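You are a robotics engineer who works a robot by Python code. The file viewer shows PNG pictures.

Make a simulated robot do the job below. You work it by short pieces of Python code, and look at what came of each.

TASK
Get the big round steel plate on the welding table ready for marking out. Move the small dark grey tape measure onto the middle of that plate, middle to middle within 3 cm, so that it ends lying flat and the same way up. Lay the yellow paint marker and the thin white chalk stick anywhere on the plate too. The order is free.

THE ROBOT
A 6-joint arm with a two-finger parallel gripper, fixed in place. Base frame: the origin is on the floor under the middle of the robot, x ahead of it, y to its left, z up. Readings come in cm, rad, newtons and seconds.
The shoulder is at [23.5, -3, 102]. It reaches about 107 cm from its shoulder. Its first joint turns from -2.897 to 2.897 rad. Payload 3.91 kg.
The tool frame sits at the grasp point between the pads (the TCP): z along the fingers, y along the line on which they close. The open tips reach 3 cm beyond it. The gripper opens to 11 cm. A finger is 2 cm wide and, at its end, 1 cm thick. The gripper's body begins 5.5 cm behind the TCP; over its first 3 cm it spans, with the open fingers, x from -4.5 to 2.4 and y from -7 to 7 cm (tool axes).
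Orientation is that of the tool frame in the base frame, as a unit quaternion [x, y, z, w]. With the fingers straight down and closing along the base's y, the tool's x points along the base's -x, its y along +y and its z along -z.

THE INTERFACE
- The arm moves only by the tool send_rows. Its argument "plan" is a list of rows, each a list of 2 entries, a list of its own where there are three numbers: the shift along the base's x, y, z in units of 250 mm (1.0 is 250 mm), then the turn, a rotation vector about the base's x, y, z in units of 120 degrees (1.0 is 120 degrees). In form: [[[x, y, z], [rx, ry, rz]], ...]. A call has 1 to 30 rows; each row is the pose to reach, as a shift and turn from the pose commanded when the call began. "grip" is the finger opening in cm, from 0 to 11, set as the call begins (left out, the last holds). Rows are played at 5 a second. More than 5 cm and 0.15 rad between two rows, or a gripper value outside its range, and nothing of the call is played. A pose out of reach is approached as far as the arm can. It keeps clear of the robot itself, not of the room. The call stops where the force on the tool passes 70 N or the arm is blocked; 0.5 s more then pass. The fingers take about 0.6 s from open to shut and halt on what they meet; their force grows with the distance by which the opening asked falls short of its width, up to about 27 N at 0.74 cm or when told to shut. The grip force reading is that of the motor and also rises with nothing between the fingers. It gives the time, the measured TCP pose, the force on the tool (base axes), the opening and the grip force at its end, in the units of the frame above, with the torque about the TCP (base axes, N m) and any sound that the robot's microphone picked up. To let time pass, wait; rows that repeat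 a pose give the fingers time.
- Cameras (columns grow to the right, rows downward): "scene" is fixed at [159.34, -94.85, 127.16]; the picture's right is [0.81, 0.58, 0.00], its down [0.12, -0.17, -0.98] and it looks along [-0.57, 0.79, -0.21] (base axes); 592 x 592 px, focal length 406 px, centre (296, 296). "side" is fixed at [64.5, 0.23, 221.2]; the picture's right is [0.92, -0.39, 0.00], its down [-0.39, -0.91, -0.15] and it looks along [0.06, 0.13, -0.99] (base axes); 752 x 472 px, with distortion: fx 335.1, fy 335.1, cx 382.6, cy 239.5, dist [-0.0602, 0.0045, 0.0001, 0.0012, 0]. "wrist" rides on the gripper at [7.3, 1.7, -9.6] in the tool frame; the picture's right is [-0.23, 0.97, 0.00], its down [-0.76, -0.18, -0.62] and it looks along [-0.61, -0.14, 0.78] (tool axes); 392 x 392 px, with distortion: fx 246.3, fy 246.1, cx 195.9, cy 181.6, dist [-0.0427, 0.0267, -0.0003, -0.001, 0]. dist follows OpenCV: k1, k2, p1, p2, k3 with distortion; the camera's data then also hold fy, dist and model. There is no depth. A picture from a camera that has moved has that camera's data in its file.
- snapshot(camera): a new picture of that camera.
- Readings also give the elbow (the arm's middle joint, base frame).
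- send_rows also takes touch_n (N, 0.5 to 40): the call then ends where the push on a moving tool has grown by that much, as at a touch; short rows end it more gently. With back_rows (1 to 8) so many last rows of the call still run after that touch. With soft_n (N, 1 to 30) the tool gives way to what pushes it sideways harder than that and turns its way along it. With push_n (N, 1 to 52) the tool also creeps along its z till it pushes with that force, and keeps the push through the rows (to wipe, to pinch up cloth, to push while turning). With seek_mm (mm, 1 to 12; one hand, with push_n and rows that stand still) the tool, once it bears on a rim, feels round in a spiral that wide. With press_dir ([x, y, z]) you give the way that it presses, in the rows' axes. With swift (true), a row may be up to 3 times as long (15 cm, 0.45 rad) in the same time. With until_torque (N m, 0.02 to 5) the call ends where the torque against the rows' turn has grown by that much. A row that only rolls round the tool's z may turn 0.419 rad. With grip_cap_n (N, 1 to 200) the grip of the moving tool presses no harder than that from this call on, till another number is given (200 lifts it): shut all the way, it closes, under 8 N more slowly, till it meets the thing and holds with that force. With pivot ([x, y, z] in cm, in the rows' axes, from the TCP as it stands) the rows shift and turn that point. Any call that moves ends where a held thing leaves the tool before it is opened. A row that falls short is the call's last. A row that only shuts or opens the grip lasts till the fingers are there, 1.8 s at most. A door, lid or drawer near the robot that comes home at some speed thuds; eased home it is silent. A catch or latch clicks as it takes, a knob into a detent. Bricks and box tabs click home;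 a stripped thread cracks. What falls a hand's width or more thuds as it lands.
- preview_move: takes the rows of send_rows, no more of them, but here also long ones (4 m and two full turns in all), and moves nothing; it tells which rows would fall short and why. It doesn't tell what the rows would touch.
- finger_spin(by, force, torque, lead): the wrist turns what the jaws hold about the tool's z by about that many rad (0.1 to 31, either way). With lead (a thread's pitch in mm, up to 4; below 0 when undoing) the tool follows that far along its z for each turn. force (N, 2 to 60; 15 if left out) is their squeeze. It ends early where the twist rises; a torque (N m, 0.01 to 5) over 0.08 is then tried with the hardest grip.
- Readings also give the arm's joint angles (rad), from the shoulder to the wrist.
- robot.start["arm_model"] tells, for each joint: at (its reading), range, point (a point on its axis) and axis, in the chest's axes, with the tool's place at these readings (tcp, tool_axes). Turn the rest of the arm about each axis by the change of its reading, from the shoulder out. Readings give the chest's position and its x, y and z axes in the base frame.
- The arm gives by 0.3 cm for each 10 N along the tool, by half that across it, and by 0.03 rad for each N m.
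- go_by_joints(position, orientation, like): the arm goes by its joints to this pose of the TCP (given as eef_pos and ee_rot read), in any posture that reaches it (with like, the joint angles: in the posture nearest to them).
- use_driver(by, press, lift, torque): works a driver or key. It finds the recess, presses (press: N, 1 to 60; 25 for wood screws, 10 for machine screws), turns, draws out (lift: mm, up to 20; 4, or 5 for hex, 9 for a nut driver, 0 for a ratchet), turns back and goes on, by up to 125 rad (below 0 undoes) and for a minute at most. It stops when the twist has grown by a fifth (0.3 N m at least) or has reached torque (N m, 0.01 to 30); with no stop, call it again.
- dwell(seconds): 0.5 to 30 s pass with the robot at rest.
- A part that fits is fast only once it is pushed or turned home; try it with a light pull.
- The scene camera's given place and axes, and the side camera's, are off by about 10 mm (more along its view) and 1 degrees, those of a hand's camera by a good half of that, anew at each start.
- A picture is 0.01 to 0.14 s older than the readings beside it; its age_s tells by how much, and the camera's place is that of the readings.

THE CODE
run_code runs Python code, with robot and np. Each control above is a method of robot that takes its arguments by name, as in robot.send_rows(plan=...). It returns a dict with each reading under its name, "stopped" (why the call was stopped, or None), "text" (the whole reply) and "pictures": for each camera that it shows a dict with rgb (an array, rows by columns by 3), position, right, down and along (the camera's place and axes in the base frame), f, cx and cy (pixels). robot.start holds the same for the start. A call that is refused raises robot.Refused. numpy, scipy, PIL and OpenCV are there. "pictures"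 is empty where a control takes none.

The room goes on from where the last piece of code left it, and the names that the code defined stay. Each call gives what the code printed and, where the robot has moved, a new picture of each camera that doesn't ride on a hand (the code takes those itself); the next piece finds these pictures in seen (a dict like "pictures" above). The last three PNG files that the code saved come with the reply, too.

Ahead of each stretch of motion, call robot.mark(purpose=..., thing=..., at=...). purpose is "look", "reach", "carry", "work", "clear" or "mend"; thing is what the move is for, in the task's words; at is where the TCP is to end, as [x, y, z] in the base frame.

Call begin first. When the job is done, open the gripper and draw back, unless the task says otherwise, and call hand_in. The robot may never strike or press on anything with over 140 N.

Request:
begin()

```text
The code runs in /workdir/runs/start0.
time_s: 0.0
eef_pos: [46.37, 30.41, 114.86]
ee_rot: [0.0, 1.0, 0.0, -0.001]
force: [0.0, -0.4, -0.3]
moment: [-0.01, 0.0, 0.04]
finger_gap: 11.02
grip_force: 0.0
joint angles: [-0.97, -0.133, 0.0, 2.032, 0.0, 1.243, 0.97]
elbow: [22.54, -4.3, 145.21]
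chest position: [23.52, 0.03, 102.05]
chest axes: [[1.0, 0.0, -0.0001], [0.0, 1.0, 0.0], [0.0001, 0.0, 1.0]]
at 0 s; pictures: scene, side
```

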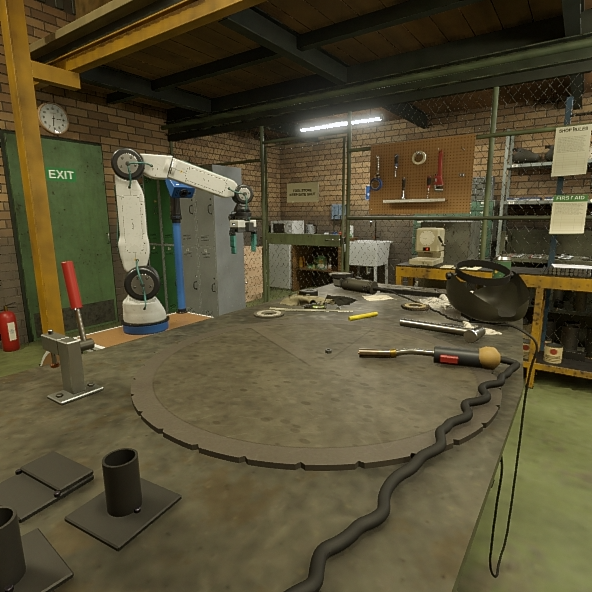

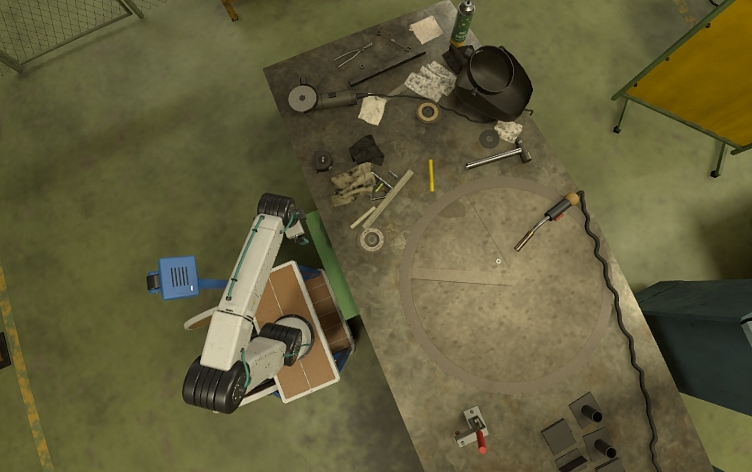

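```python
from PIL import Image
import cv2
print(robot.start.keys())
P=robot.start['pictures']
for k,v in P.items():
    print(k,{a:b for a,b in v.items() if a!='rgb'})
print(robot.start['arm_model'])
def crop(rgb,box,s,name):
    im=Image.fromarray(rgb).crop(box); im=im.resize((im.width*s,im.height*s),Image.LANCZOS); im.save(name)
crop(P['side']['rgb'],(290,120,460,270),6,'a.png')
crop(P['scene']['rgb'],(230,255,430,345),6,'b.png')
crop(P['side']['rgb'],(380,150,640,410),4,'c.png')
```

```text
dict_keys(['stopped', 'text', 'time_s', 'eef_pos', 'ee_rot', 'force', 'moment', 'finger_gap', 'grip_force', 'joint angles', 'elbow', 'chest position', 'chest axes', 'pictures', 'arm_model'])
scene {'position': array([159.34, -94.85, 127.16]), 'right': array([0.8132, 0.582 , 0.    ]), 'down': array([ 0.1246, -0.1741, -0.9768]), 'along': array([-0.5685,  0.7943, -0.2141]), 'f': 405.7, 'cx': 296.0, 'cy': 296.0, 'age_s': 0.082}
wrist {'position': array([ 39.12,  32.11, 124.24]), 'right': array([2.263e-01, 9.740e-01, 6.000e-04]), 'down': array([ 0.7605, -0.1769,  0.6248]), 'along': array([ 0.6087, -0.1409, -0.7808]), 'f': 246.3, 'cx': 195.9, 'cy': 181.6, 'fy': 246.1, 'dist': array([-0.0427,  0.0267, -0.0003, -0.001 ,  0.    ]), 'model': 'radial', 'age_s': 0.048}
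side {'position': array([ 64.5 ,   0.23, 221.2 ]), 'right': array([ 0.9196, -0.3929,  0.    ]), 'down': array([-0.3887, -0.9096, -0.1466]), 'along': array([ 0.0576,  0.1348, -0.9892]), 'f': 335.1, 'cx': 382.6, 'cy': 239.5, 'fy': 335.1, 'dist': array([-0.0602,  0.0045,  0.0001,  0.0012,  0.    ]), 'model': 'radial', 'age_s': 0.058}
{'at': [-0.97093, -0.1323, 0.0, 2.03139, 0.0, 1.24233, 0.97093], 'range': [[-2.86234, 2.86234], [-1.46608, 2.05949], [0.0, 0.0], [0.03491, 2.56563], [-2.86234, 2.86234], [-2.00713, 2.00713], [-3.00197, 3.00197]], 'point': [[-0.01, -3.0, -14.99], [-0.01, -3.0, 0.01], [-0.97, -4.41, 12.8], [-0.9, -4.3, 43.18], [7.21, 7.55, 42.66], [22.84, 30.4, 33.24], [22.84, 30.4, 26.24]], 'axis': [[0.0001, 0.0, -1.0], [-0.8254, 0.5646, 0.0], [0.0, 0.0, 0.0], [-0.8254, 0.5646, 0.0], [0.5345, 0.7814, -0.3223], [-0.8254, 0.5646, 0.0], [0.0002, 0.0002, -1.0]], 'slides': [False, False, False, False, False, False, False], 'tcp': [22.84, 30.4, 12.74], 'tool_axes': [[-1.0, 0.0001, -0.0002], [0.0001, 1.0, 0.0002], [0.0002, 0.0002, -1.0]]}
at 0 s; pictures: a.png, b.png, c.png
```

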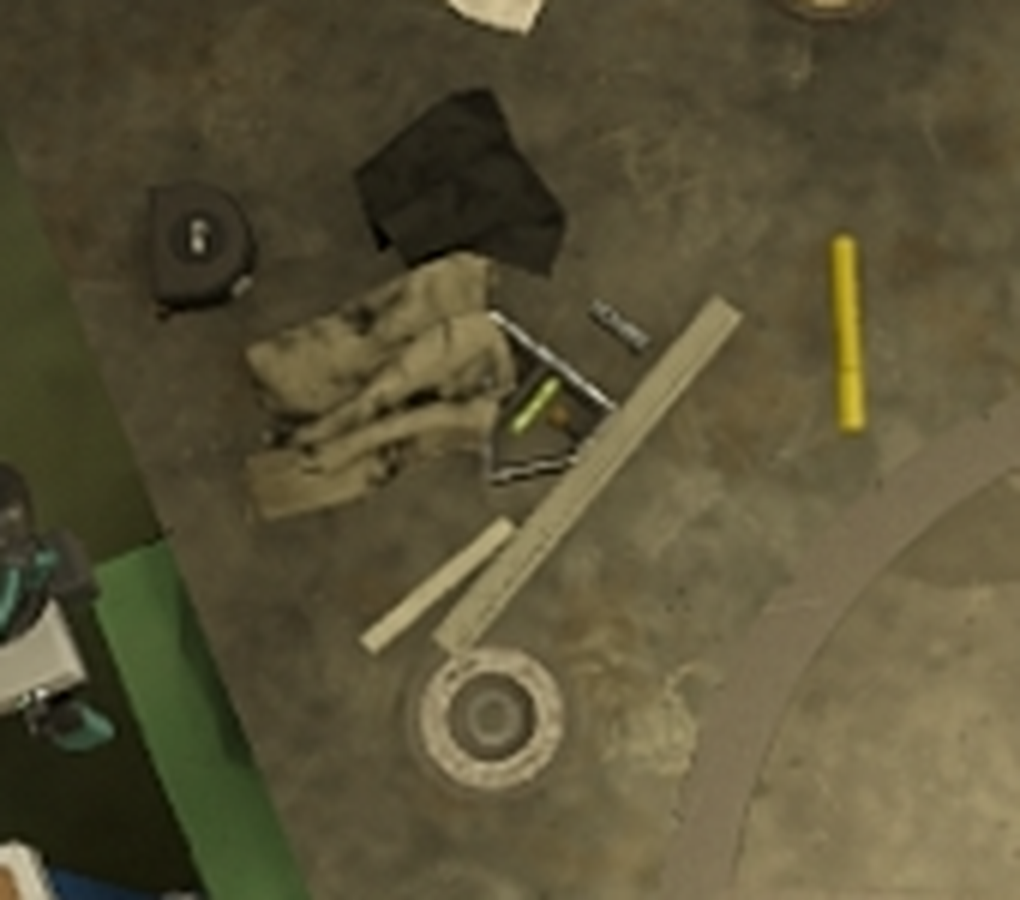

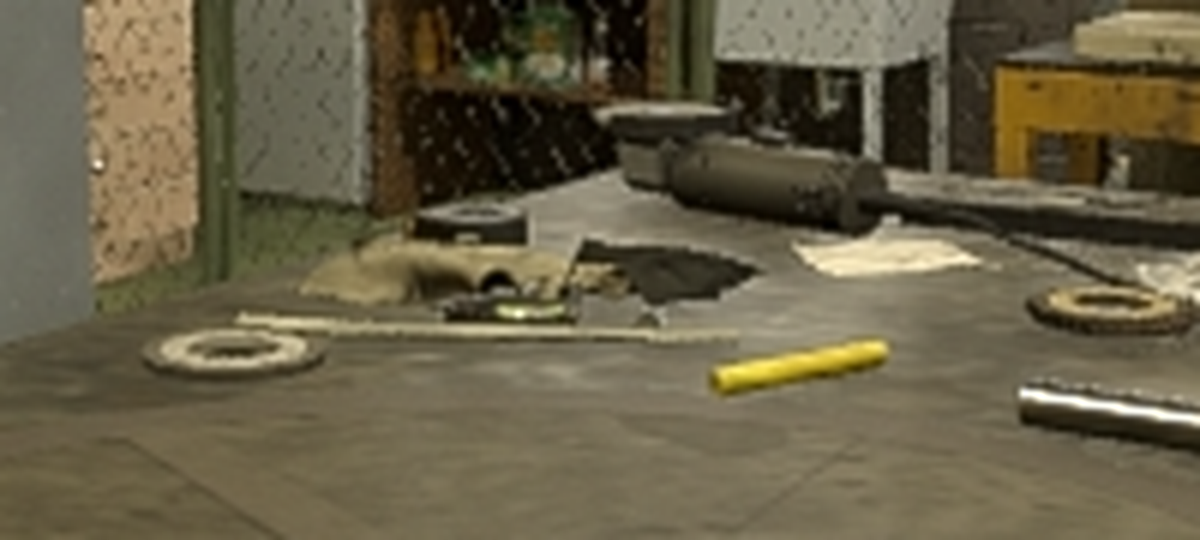

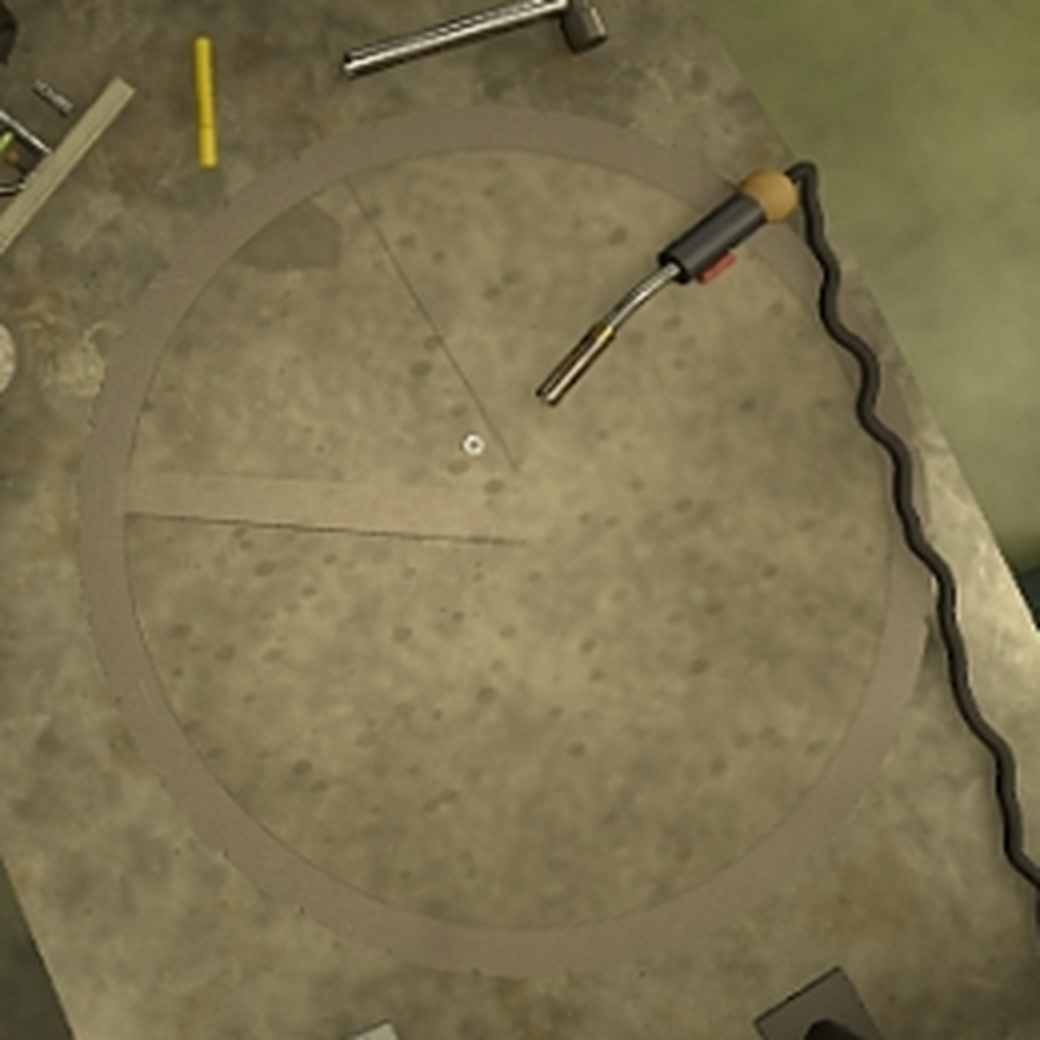

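```python
def ray(c,u,v):
    K=np.array([[c['f'],0,c['cx']],[0,c.get('fy',c['f']),c['cy']],[0,0,1]])
    d=c.get('dist',np.zeros(5))
    p=cv2.undistortPointsIter(np.array([[[u,v]]],float),K,np.array(d,float),None,None,(3,100,1e-9))[0,0]
    r=p[0]*c['right']+p[1]*c['down']+c['along']
    return r/np.linalg.norm(r)
def onz(c,u,v,z):
    r=ray(c,u,v); return c['position']+r*(z-c['position'][2])/r[2]
def proj(c,p):
    K=np.array([[c['f'],0,c['cx']],[0,c.get('fy',c['f']),c['cy']],[0,0,1]])
    R=np.array([c['right'],c['down'],c['along']])
    q=(np.atleast_2d(np.array(p,float))-c['position'])@R.T
    return cv2.projectPoints(q,np.zeros(3),np.zeros(3),K,np.array(c.get('dist',np.zeros(5)),float))[0][:,0]
def tri(obs):
    A=np.zeros((3,3));b=np.zeros(3);L=[]
    for c,u,v in obs:
        r=ray(c,u,v);M=np.eye(3)-np.outer(r,r);A+=M;b+=M@c['position'];L.append((M,c['position']))
    p=np.linalg.solve(A,b)
    return p.round(2),[round(float(np.linalg.norm(M@(p-o))),2) for M,o in L]
S=P['side'];C=P['scene']
def fa(x,y): return (290+x/6-.5,120+y/6-.5)
def fb(x,y): return (230+x/6-.5,255+y/6-.5)
def fc(x,y): return (380+x/4-.5,150+y/4-.5)
for n,a,b in [('mk near',fa(853,432),fb(715,381)),('mk far',fa(843,236),fb(886,351)),('disc',fa(492,716),fb(235,346)),('tape',fa(198,236),fb(473,210)),('nut',fc(473,444),(328.5,350.5)),('chalk',fa(368,645),fb(238,318)),('torch tip',fc(545,398),(359,353))]:
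    print(n,tri([(S,*a),(C,*b)]))
crop(P['wrist']['rgb'],(0,0,392,392),2,'a.png')
crop(P['scene']['rgb'],(110,300,540,490),3,'b.png')
```

```text
mk near (array([96.53, 27.29, 90.11]), [1.82, 1.82])
mk far (array([101.47,  40.17,  90.07]), [1.99, 1.99])
disc (array([67.08, 19.18, 89.12]), [1.54, 1.54])
tape (array([60.69, 56.63, 91.2 ]), [2.42, 2.42])
nut (array([109.12,  -8.09,  91.13]), [1.27, 1.27])
chalk (array([61.2 , 26.87, 88.53]), [1.69, 1.69])
torch tip (array([117.27,  -6.77,  91.88]), [1.34, 1.34])
at 0 s; pictures: a.png, b.png
```

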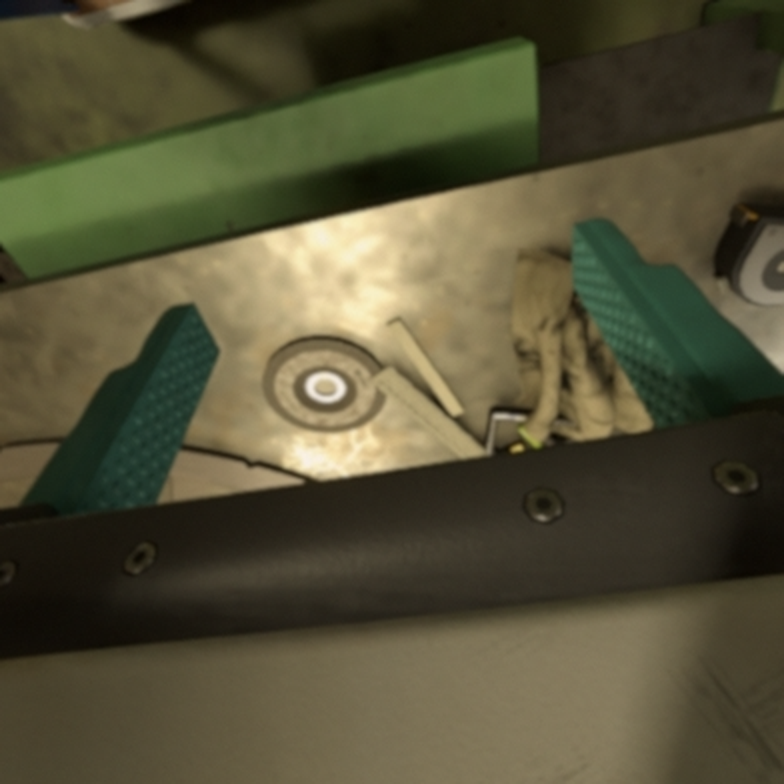

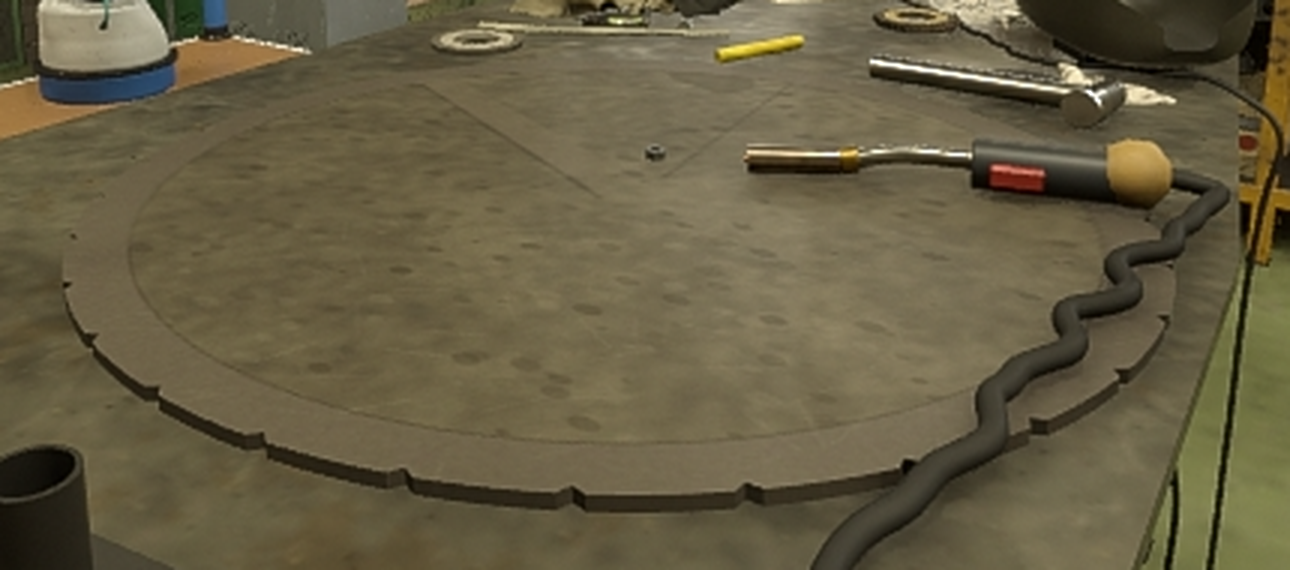

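```python
def snap(cam,n=1):
    L=[robot.snapshot(camera=cam)['pictures'][cam] for i in range(n)]
    c=dict(L[-1]); c['rgb']=np.mean([l['rgb'] for l in L],0).round().astype(np.uint8); return c
S0=snap('side',3);C0=snap('scene',3);W0=snap('wrist',3)
from PIL import ImageDraw
def gcrop(c,box,s,name,gain=1.0,pts=None,step=10,gam=1.0):
    rgb=c['rgb'] if isinstance(c,dict) else c
    rgb=(np.clip((rgb/255.)**gam*gain,0,1)*255).astype(np.uint8)
    im=Image.fromarray(rgb).crop(box); im=im.resize((im.width*s,im.height*s),Image.BICUBIC)
    d=ImageDraw.Draw(im)
    for u in range((box[0]//step+1)*step,box[2],step):
        x=(u-box[0]+.5)*s; d.line([x,0,x,6],fill=(255,255,0)); d.text((x-8,8),str(u),fill=(255,255,0))
    for v in range((box[1]//step+1)*step,box[3],step):
        y=(v-box[1]+.5)*s; d.line([0,y,6,y],fill=(255,255,0)); d.text((8,y-5),str(v),fill=(255,255,0))
    if pts is not None:
        for u,v in pts:
            x=(u-box[0]+.5)*s;y=(v-box[1]+.5)*s; d.ellipse([x-2,y-2,x+2,y+2],outline=(255,0,0))
    im.save(name)
from scipy.spatial.transform import Rotation as Rot
st=robot.start
tcp=np.array(st['eef_pos']);R0=Rot.from_quat(st['ee_rot'])
tips=np.array([[x,y,3] for x in(-1,1) for y in(-5.5,5.5)]+[[0,0,0],[0,0,-20.5]])
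kp=np.vstack([tcp+R0.apply(tips),[st['elbow']],[[23.5,-3,102.05],[23.5,-3,87.05]]])
gcrop(C0,(100,135,290,345),5,'a.png',pts=proj(C0,kp))
gcrop(S0,(170,180,370,420),4,'b.png',pts=proj(S0,kp),gam=.8)
gcrop(W0,(0,0,392,260),3,'c.png',pts=proj(W0,kp[:5]),step=20)
print(robot.snapshot(camera='wrist')['text'])
```

```text
taken
at 0 s; pictures: a.png, b.png, c.png
```

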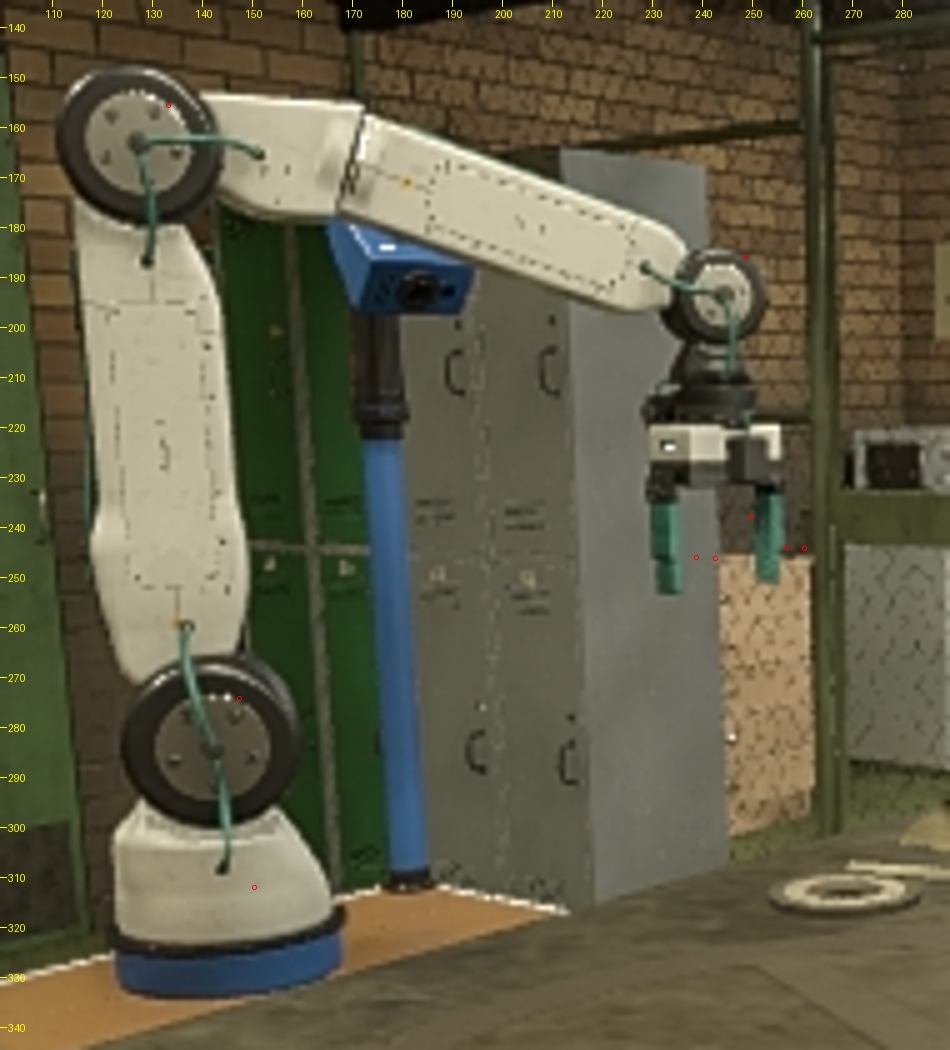

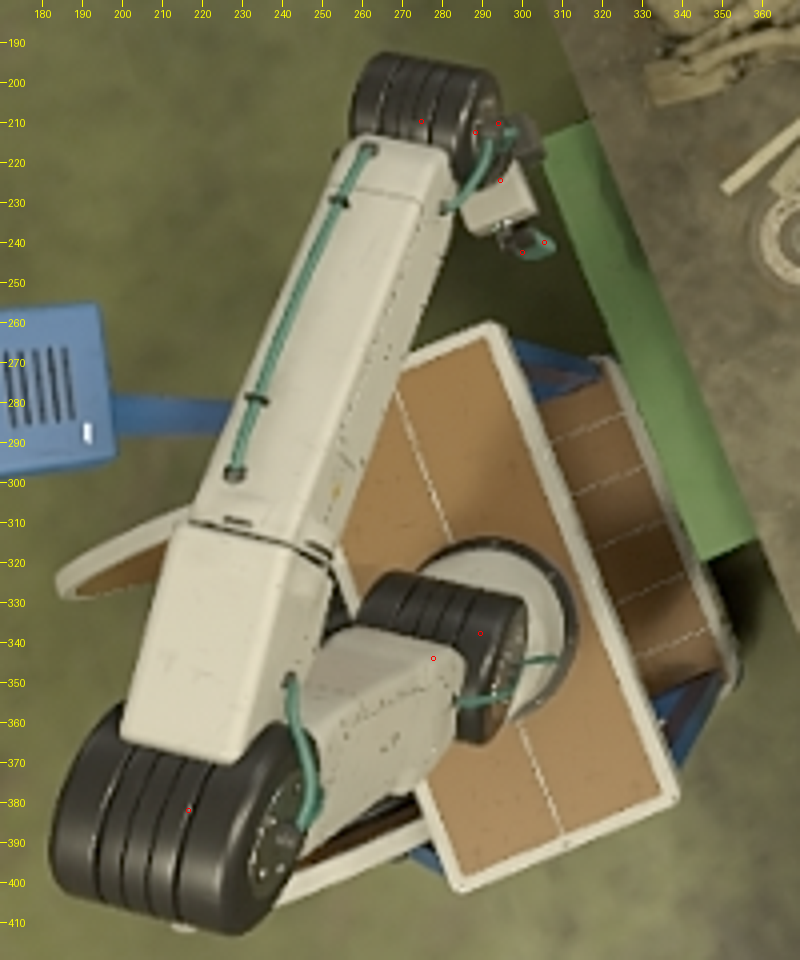

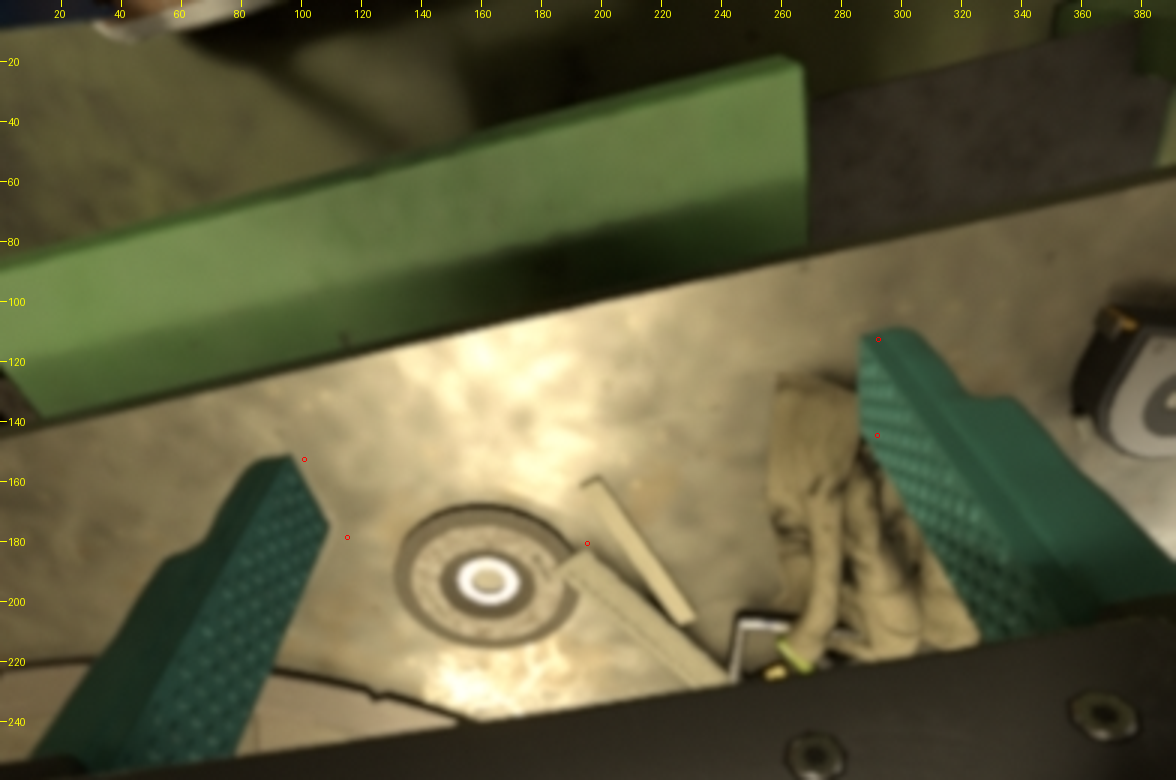

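```python
gcrop(S0,(305,135,445,260),8,'a.png',gam=.8)
gcrop(C0,(245,275,395,330),9,'b.png',gam=.8)
gcrop(W0,(120,140,280,250),7,'c.png')
```

```text
at 0 s; pictures: a.png, b.png, c.png
```

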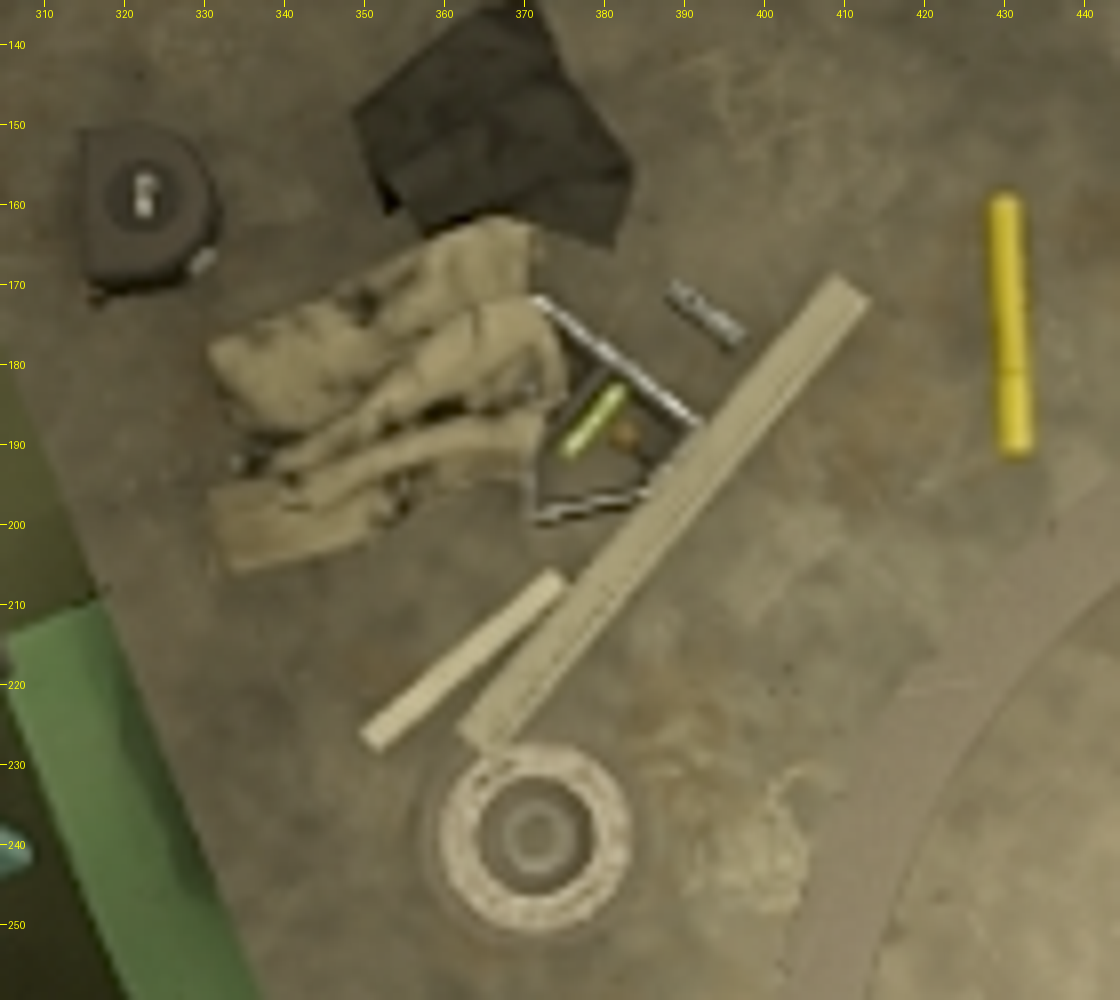

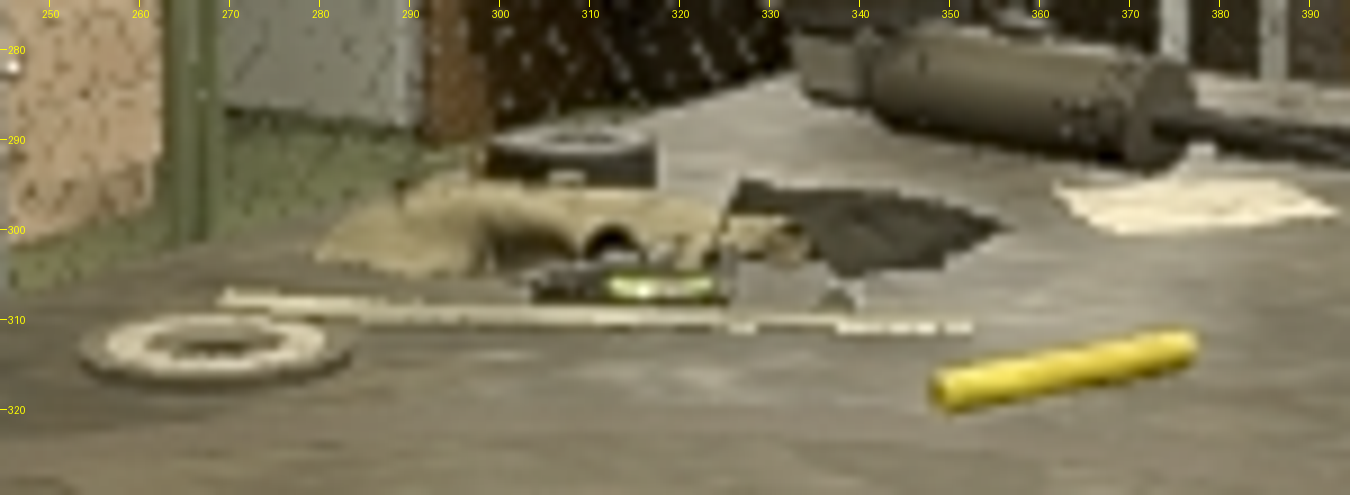

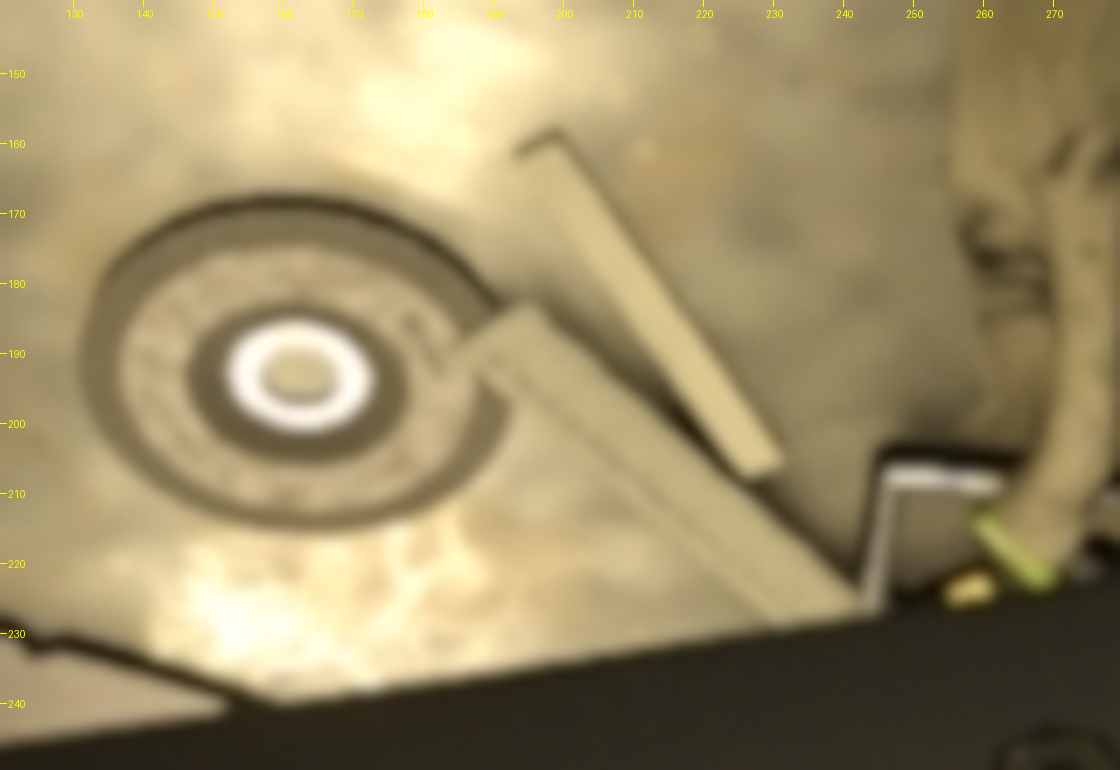

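```python
def enh(c):
    lab=cv2.cvtColor(c['rgb'],cv2.COLOR_RGB2LAB).astype(float)
    return lab
gcrop(S0,(390,165,630,405),5,'a.png',gain=1.5,gam=1.3)
gcrop(C0,(120,310,330,480),6,'b.png',gain=2.2,gam=1.2)
gcrop(C0,(320,310,530,480),6,'c.png',gain=2.2,gam=1.2)
```

```text
at 0 s; pictures: a.png, b.png, c.png
```

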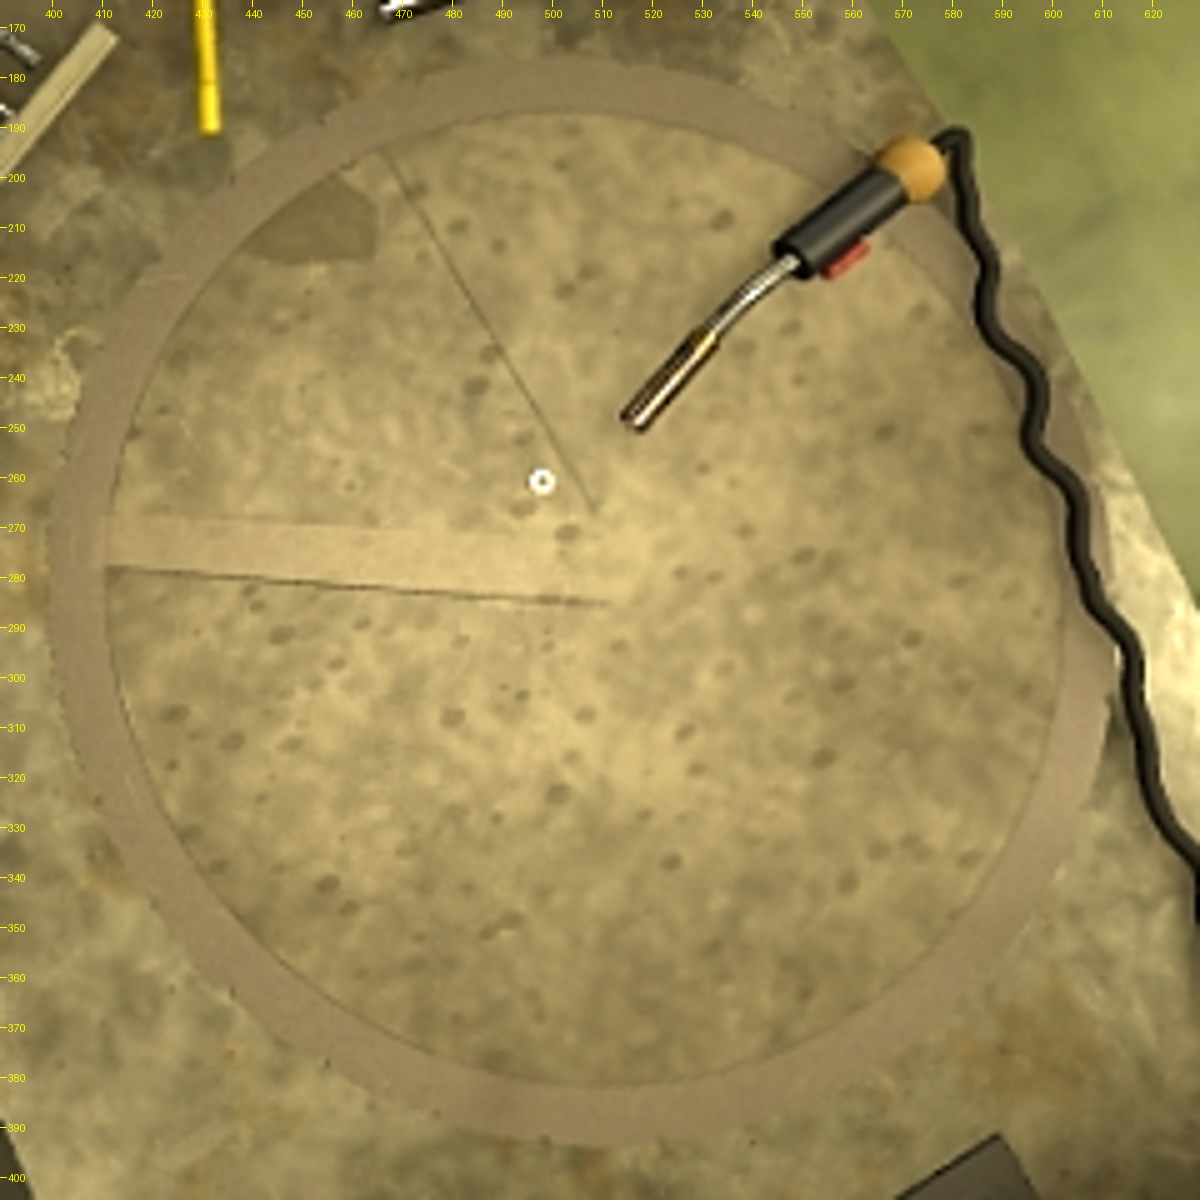

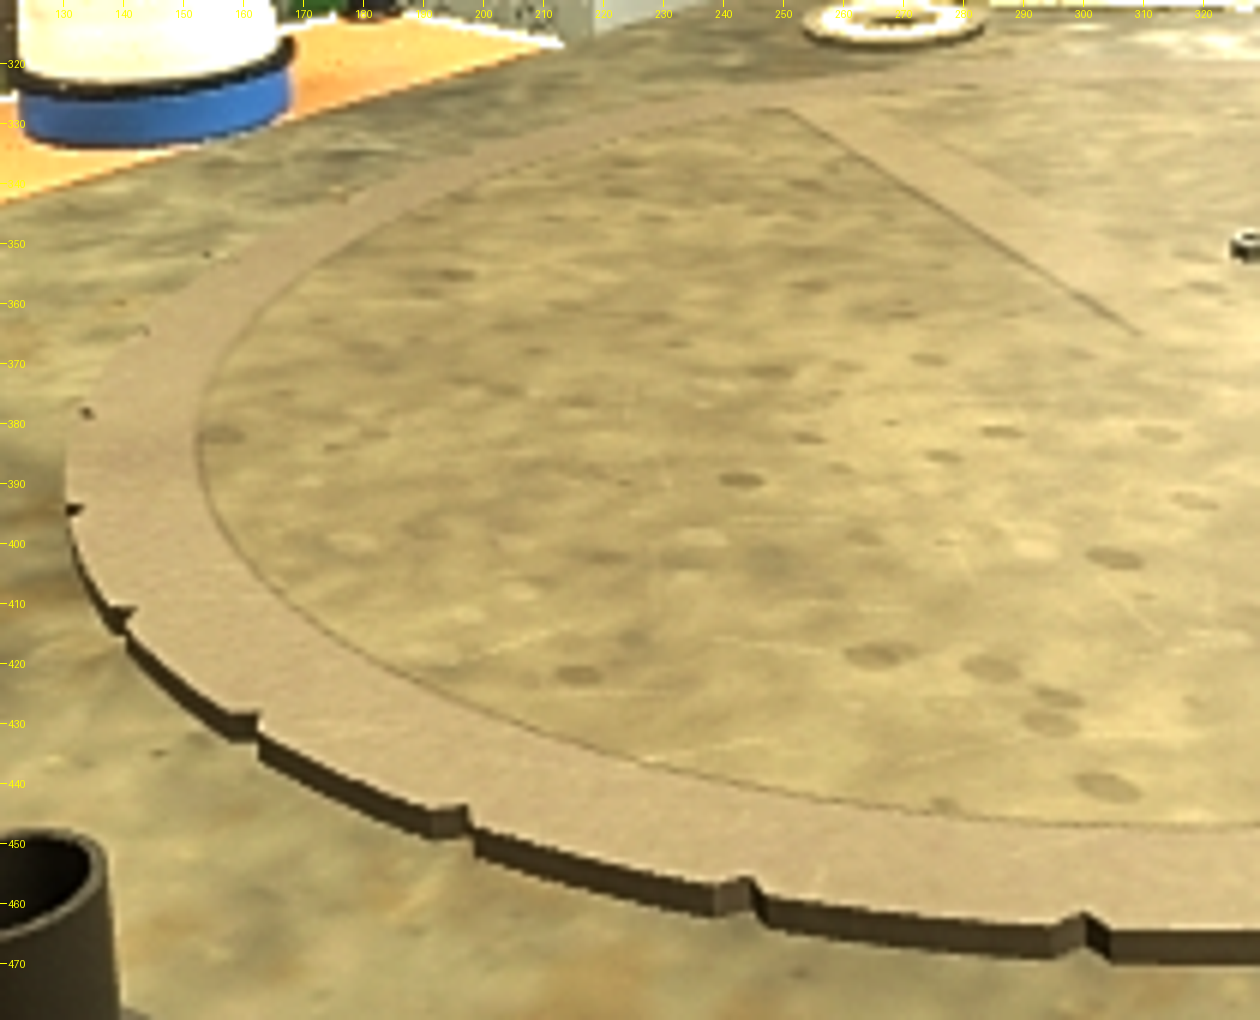

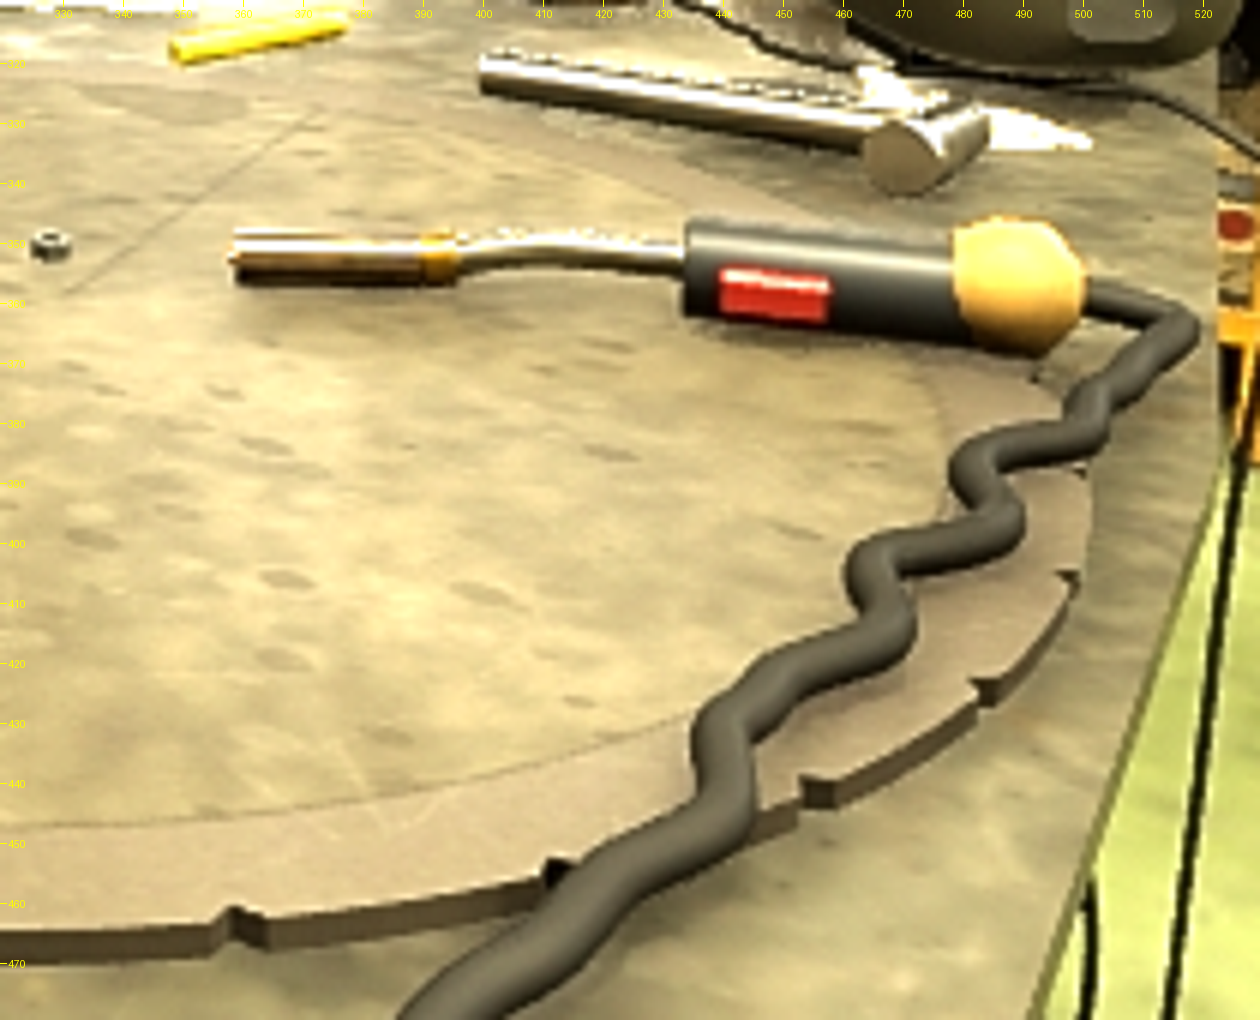

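```python
from scipy.optimize import least_squares
def G(box,s): return lambda x,y:(box[0]+x/s-.5,box[1]+y/s-.5)
def corr(c,p):
    # p: shift in camera axes (cm), rotvec in camera axes (rad)
    M=np.array([c['right'],c['down'],c['along']]).T
    U,_,Vt=np.linalg.svd(M);M=U@Vt
    d=dict(c); d['position']=c['position']+M@p[:3]
    M2=M@Rot.from_rotvec(p[3:6]).as_matrix()
    d['right'],d['down'],d['along']=M2.T
    return d
views={'S':('side',S0),'C':('scene',C0),'W0':('wrist',W0)}
known=[] # view, xyz, uv, sigma
T=lambda q:tcp+R0.apply(q)
known+=[('C',T([0,-6,3]),(233.2,253.2),.7),('C',T([0,6,3]),(253,251),.7),('C',[23.5,-3,102.05],(141.5,282.3),1),('C',st['elbow'],(127.3,163.8),1),('C',T([0,0,-20.5]),(242.3,194),1),
('S',T([0,-6,3]),(304.5,241.5),1.5),('S',st['elbow'],(215.5,384),2),('S',T([0,0,-20.5]),(275.8,209.5),1.5),('S',[23.5,-3,102.05],(279,344),1.5),
('W0',T([1,-5.5,3]),(96.5,151),1.5),('W0',T([-1,-5.5,3]),(109.5,175),1.5),('W0',T([1,5.5,3]),(286,110.5),1.5),('W0',T([-1,5.5,3]),(285.5,141.5),1.5)]
gs=G((305,135),8);gc=G((245,275),9);gw=G((120,140),7);gs2=G((390,165),5);gc2=G((120,310),6);gc3=G((320,310),6)
# name: (obs, zrule)
feat={
'disc':([('S',gs(536,836)),('C',gc(215,342)),('W0',gw(299,375))],None),
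'chA':([('S',gs(369,744)),('C',gc(220,296)),('W0',gw(538,153))],('t',.5,.2)),
'chB':([('S',gs(562,577)),('W0',gw(767,471))],('t',.5,.2)),
'rulA':([('S',gs(472,744)),('W0',gw(492,327))],None),
'rulB':([('S',gs(855,286)),('C',gc(972,326))],None),
'sq':([('S',gs(533,520)),('W0',gw(887,472))],None),
'mkA':([('S',gs(1017,458)),('C',gc(938,392))],('t',.8,.2)),
'mkB':([('S',gs(1005,194)),('C',gc(1192,346))],('t',.8,.2)),
'tape':([('S',gs(143,195)),('C',gc(575,137)),('W0',(392,133))],None),
'nut':([('S',gs2(542,481)),('C',gc3(50,237))],('p',.7,.3)),
'l1a':([('S',gs2(105,566)),('C',gc2(785,109))],('p',0,.05)),
'l1b':([('S',gs2(611,604)),('C',gc2(1143,336))],('p',0,.05)),
'l2a':([('S',gs2(381,148)),('C',gc3(322,112))],('p',0,.05)),
'l2b':([('S',gs2(597,514)),('C',gc3(64,294))],('p',0,.05)),
'ball':([('S',gs2(911,169)),('C',gc3(1017,284))],None),
'ttip':([('S',gs2(630,424)),('C',gc3(234,258))],None),
's1':([('S',gs2(672,862)),('C',gc2(1113,558))],('p',0,.05)),
's2':([('S',gs2(557,794)),('C',gc2(741,480))],('p',0,.05)),
's3':([('S',gs2(912,638)),('C',gc3(485,595))],('p',0,.05)),
}
del feat['s1'],feat['s2'],feat['s3']
circ_in=[('S',gs2(*p)) for p in [(105,590),(130,437),(238,252),(381,148),(570,112),(750,158),(940,298),(1064,620),(1040,768),(950,922),(800,1042),(610,1088),(420,1050),(270,953),(178,830),(120,700)]]+\
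 [('C',gc2(*p)) for p in [(196,445),(260,308),(440,198),(260,578),(420,686),(640,762),(900,809),(1200,826)]]+[('C',gc3(*p)) for p in [(200,818),(500,773),(670,722),(942,420)]]
circ_out=[('C',gc2(*p)) for p in [(66,480),(190,683),(350,777),(600,864),(900,915),(1200,930)]]+[('C',gc3(*p)) for p in [(400,902),(910,747),(1035,640),(1092,515)]]+[('S',gs2(*p)) for p in [(48,580),(570,56),(610,1145),(1112,690),(300,128)]]+[('W0',gw(140,668)),('W0',(15,221.5))]
def BA(verbose=True):
    names=list(feat)
    x0=np.r_[np.zeros(18),88,1,108,-18,39,43,np.concatenate([tri([(views[v][1],*uv) for v,uv in feat[n][0]])[0] for n in names])]
    idx={'scene':0,'side':6,'wrist':12}
    def cams(x): return {k:corr(c,x[idx[t]:idx[t]+6]) for k,(t,c) in views.items()}
    def res(x,det=False):
        cm=cams(x);r=[];D={}
        for t,i in idx.items():
            k=.55 if t=='wrist' else 1
            r+=list(x[i:i+3]/(k*np.array([.7,.7,1.3])))+list(x[i+3:i+6]/(k*.013))
        zt,th,cx,cy,ri,ro=x[18:24]
        r.append((th-1)/.15)
        for v,p,uv,s in known:
            e=(proj(cm[v],p)[0]-uv); r+=list(e/s); D.setdefault('known',[]).append((v,e.round(1)))
        for j,n in enumerate(names):
            p=x[24+3*j:27+3*j]
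            for v,uv in feat[n][0]:
                e=proj(cm[v],p)[0]-uv; r+=list(e/(.5 if v[0] in 'SC' else .8)); D.setdefault(n,[p.round(2)]).append((v,e.round(1)))
            z=feat[n][1]
            if z: r.append((p[2]-zt-(th if z[0]=='p' else 0)-z[1])/z[2])
        for L,rr,nm in((circ_in,ri,'in'),(circ_out,ro,'out')):
            for v,uv in L:
                p=onz(cm[v],*uv,zt+th); e=np.hypot(p[0]-cx,p[1]-cy)-rr; r.append(e/.3); D.setdefault(nm,[]).append(round(float(e),2))
        return D if det else np.array(r)
    s=least_squares(res,x0,loss='soft_l1',f_scale=2,x_scale='jac')
    cov=np.linalg.inv(s.jac.T@s.jac);sd=np.sqrt(np.diag(cov))
    if verbose:
        for k,v in res(s.x,True).items(): print(k,*v)
    for t,i in idx.items(): print(t,s.x[i:i+3].round(2),np.degrees(s.x[i+3:i+6]).round(2))
    print('zt,th,cx,cy,ri,ro',s.x[18:24].round(2),sd[18:24].round(2))
    return s.x,cams(s.x),{n:s.x[24+3*j:27+3*j] for j,n in enumerate(names)}
X,CM,PT=BA()
```

```text
known ('C', array([ 0.4, -0.2])) ('C', array([ 0.1, -0.2])) ('C', array([-0.2, -0.9])) ('C', array([-0.5,  0.1])) ('C', array([-0.4, -0.6])) ('S', array([0.2, 0.3])) ('S', array([0.4, 0. ])) ('S', array([ 0. , -1.1])) ('S', array([-0.5,  0.2])) ('W0', array([-0. , -1.2])) ('W0', array([1.5, 0.5])) ('W0', array([-0.8, -0.3])) ('W0', array([-0.2,  0.4]))
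disc [67.19 19.88 90.86] ('S', array([-0.3,  0.1])) ('C', array([-0.2,  0.2])) ('W0', array([0.3, 0.5]))
chA [61.62 27.41 90.77] ('S', array([ 0.1, -0.4])) ('C', array([0.1, 0. ])) ('W0', array([-0.5, -0.3]))
chB [73.46 31.29 90.75] ('S', array([0.1, 0. ])) ('W0', array([ 0.1, -0.1]))
rulA [66.18 25.24 91.36] ('S', array([ 0. , -0.1])) ('W0', array([-0.1, -0. ]))
rulB [92.58 39.25 91.13] ('S', array([-0.2,  0.3])) ('C', array([ 0.3, -0.1]))
sq [73.19 34.39 91.77] ('S', array([-0.1, -0.3])) ('W0', array([-0.3, -0. ]))
mkA [96.57 28.11 91.11] ('S', array([ 0.1, -0.2])) ('C', array([-0.2,  0.2]))
mkB [101.63  40.87  91.06] ('S', array([ 0. , -0.1])) ('C', array([-0. ,  0.1]))
tape [61.54 56.4  93.31] ('S', array([0.2, 1. ])) ('C', array([0.1, 0.2])) ('W0', array([0.6, 0.1]))
nut [108.61  -6.9   91.99] ('S', array([-0.1,  0.1])) ('C', array([0.1, 0.1]))
l1a [75.32  0.29 91.1 ] ('S', array([ 0.2, -0.1])) ('C', array([-0.1, -0.4]))
l1b [109.84 -17.57  91.11] ('S', array([ 0., -0.])) ('C', array([-0., -0.]))
l2a [108.65  21.88  91.1 ] ('S', array([0.1, 0.1])) ('C', array([ 0. , -0.6]))
l2b [111.67 -10.92  91.13] ('S', array([-0.3,  0.1])) ('C', array([0.2, 0.4]))
ball [145.71   3.8   94.07] ('S', array([ 0., -0.])) ('C', array([-0.,  0.]))
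ttip [116.83  -5.57  92.26] ('S', array([ 0.1, -0.1])) ('C', array([-0.1,  0. ]))
in 0.1 -0.2 -0.16 0.18 0.06 -0.57 -0.4 0.24 0.16 -0.21 0.02 0.16 0.06 0.03 -0.32 0.08 0.01 0.14 0.08 0.04 0.09 0.05 -0.01 -0.04 -0.03 0.03 0.05 0.12
out -0.16 -0.13 -0.06 0.08 0.03 -0.04 -0.03 0.12 -0.04 0.07 -0.06 0.23 -0.23 -0.04 0.06 0.14 0.05
scene [ 0.03  0.51 -1.01] [1.02 0.86 0.53]
side [-0.52 -0.28  1.64] [-0.26 -0.14 -0.23]
wrist [ 0.22  0.06 -0.18] [-0.51  0.4   0.01]
zt,th,cx,cy,ri,ro [ 90.22   0.89 109.13 -15.51  37.27  41.77] [0.24 0.13 0.34 0.31 0.17 0.2 ]
at 0 s; pictures: none, as the robot has not moved
```

```python
def ortho(c,x0,x1,y0,y1,z,s,name=None,gain=1,gam=1,grid=2,pts=None):
    # picture: right = +x, up = +y
    xs=np.arange(x0,x1,1/s);ys=np.arange(y1,y0,-1/s)
    XX,YY=np.meshgrid(xs,ys)
    Pw=np.c_[XX.ravel(),YY.ravel(),np.full(XX.size,z)]
    q=(Pw-c['position'])@np.array([c['right'],c['down'],c['along']]).T
    a=q[:,0]/q[:,2];b=q[:,1]/q[:,2];r2=a*a+b*b
    k1,k2,p1,p2,k3=c.get('dist',np.zeros(5));k=1+k1*r2+k2*r2**2
    u=c['f']*(a*k+2*p1*a*b+p2*(r2+2*a*a))+c['cx'];v=c.get('fy',c['f'])*(b*k+p1*(r2+2*b*b)+2*p2*a*b)+c['cy']
    u[q[:,2]<=0]=-99
    o=cv2.remap(c['rgb'],u.reshape(XX.shape).astype('f4'),v.reshape(XX.shape).astype('f4'),cv2.INTER_CUBIC)
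    o=(np.clip((o/255.)**gam*gain,0,1)*255).astype(np.uint8)
    im=Image.fromarray(o);d=ImageDraw.Draw(im)
    for x in range(int(np.ceil(x0)),int(x1)+1):
        if x%grid==0:
            d.text(((x-x0)*s-6,2),str(x),fill=(0,255,255))
            for y in range(int(np.ceil(y0)),int(y1)+1):
                if y%grid==0: d.ellipse([(x-x0)*s-1,(y1-y)*s-1,(x-x0)*s+1,(y1-y)*s+1],fill=(0,255,255))
    for y in range(int(np.ceil(y0)),int(y1)+1):
        if y%grid==0: d.text((2,(y1-y)*s-5),str(y),fill=(0,255,255))
    if pts is not None:
        for poly in pts:
            d.line([((p[0]-x0)*s,(y1-p[1])*s) for p in list(poly)+[poly[0]]],fill=(255,0,0))
    if name: im.save(name)
    return im
ortho(CM['S'],50,74,44,68,93.4,36,'a.png',gain=2.2)
ortho(CM['S'],54,110,14,48,90.9,20,'b.png',gain=1.4)
ortho(CM['W0'],56,80,18,38,90.75,40,'c.png')
```

```text
at 0 s; pictures: a.png, b.png, c.png
```

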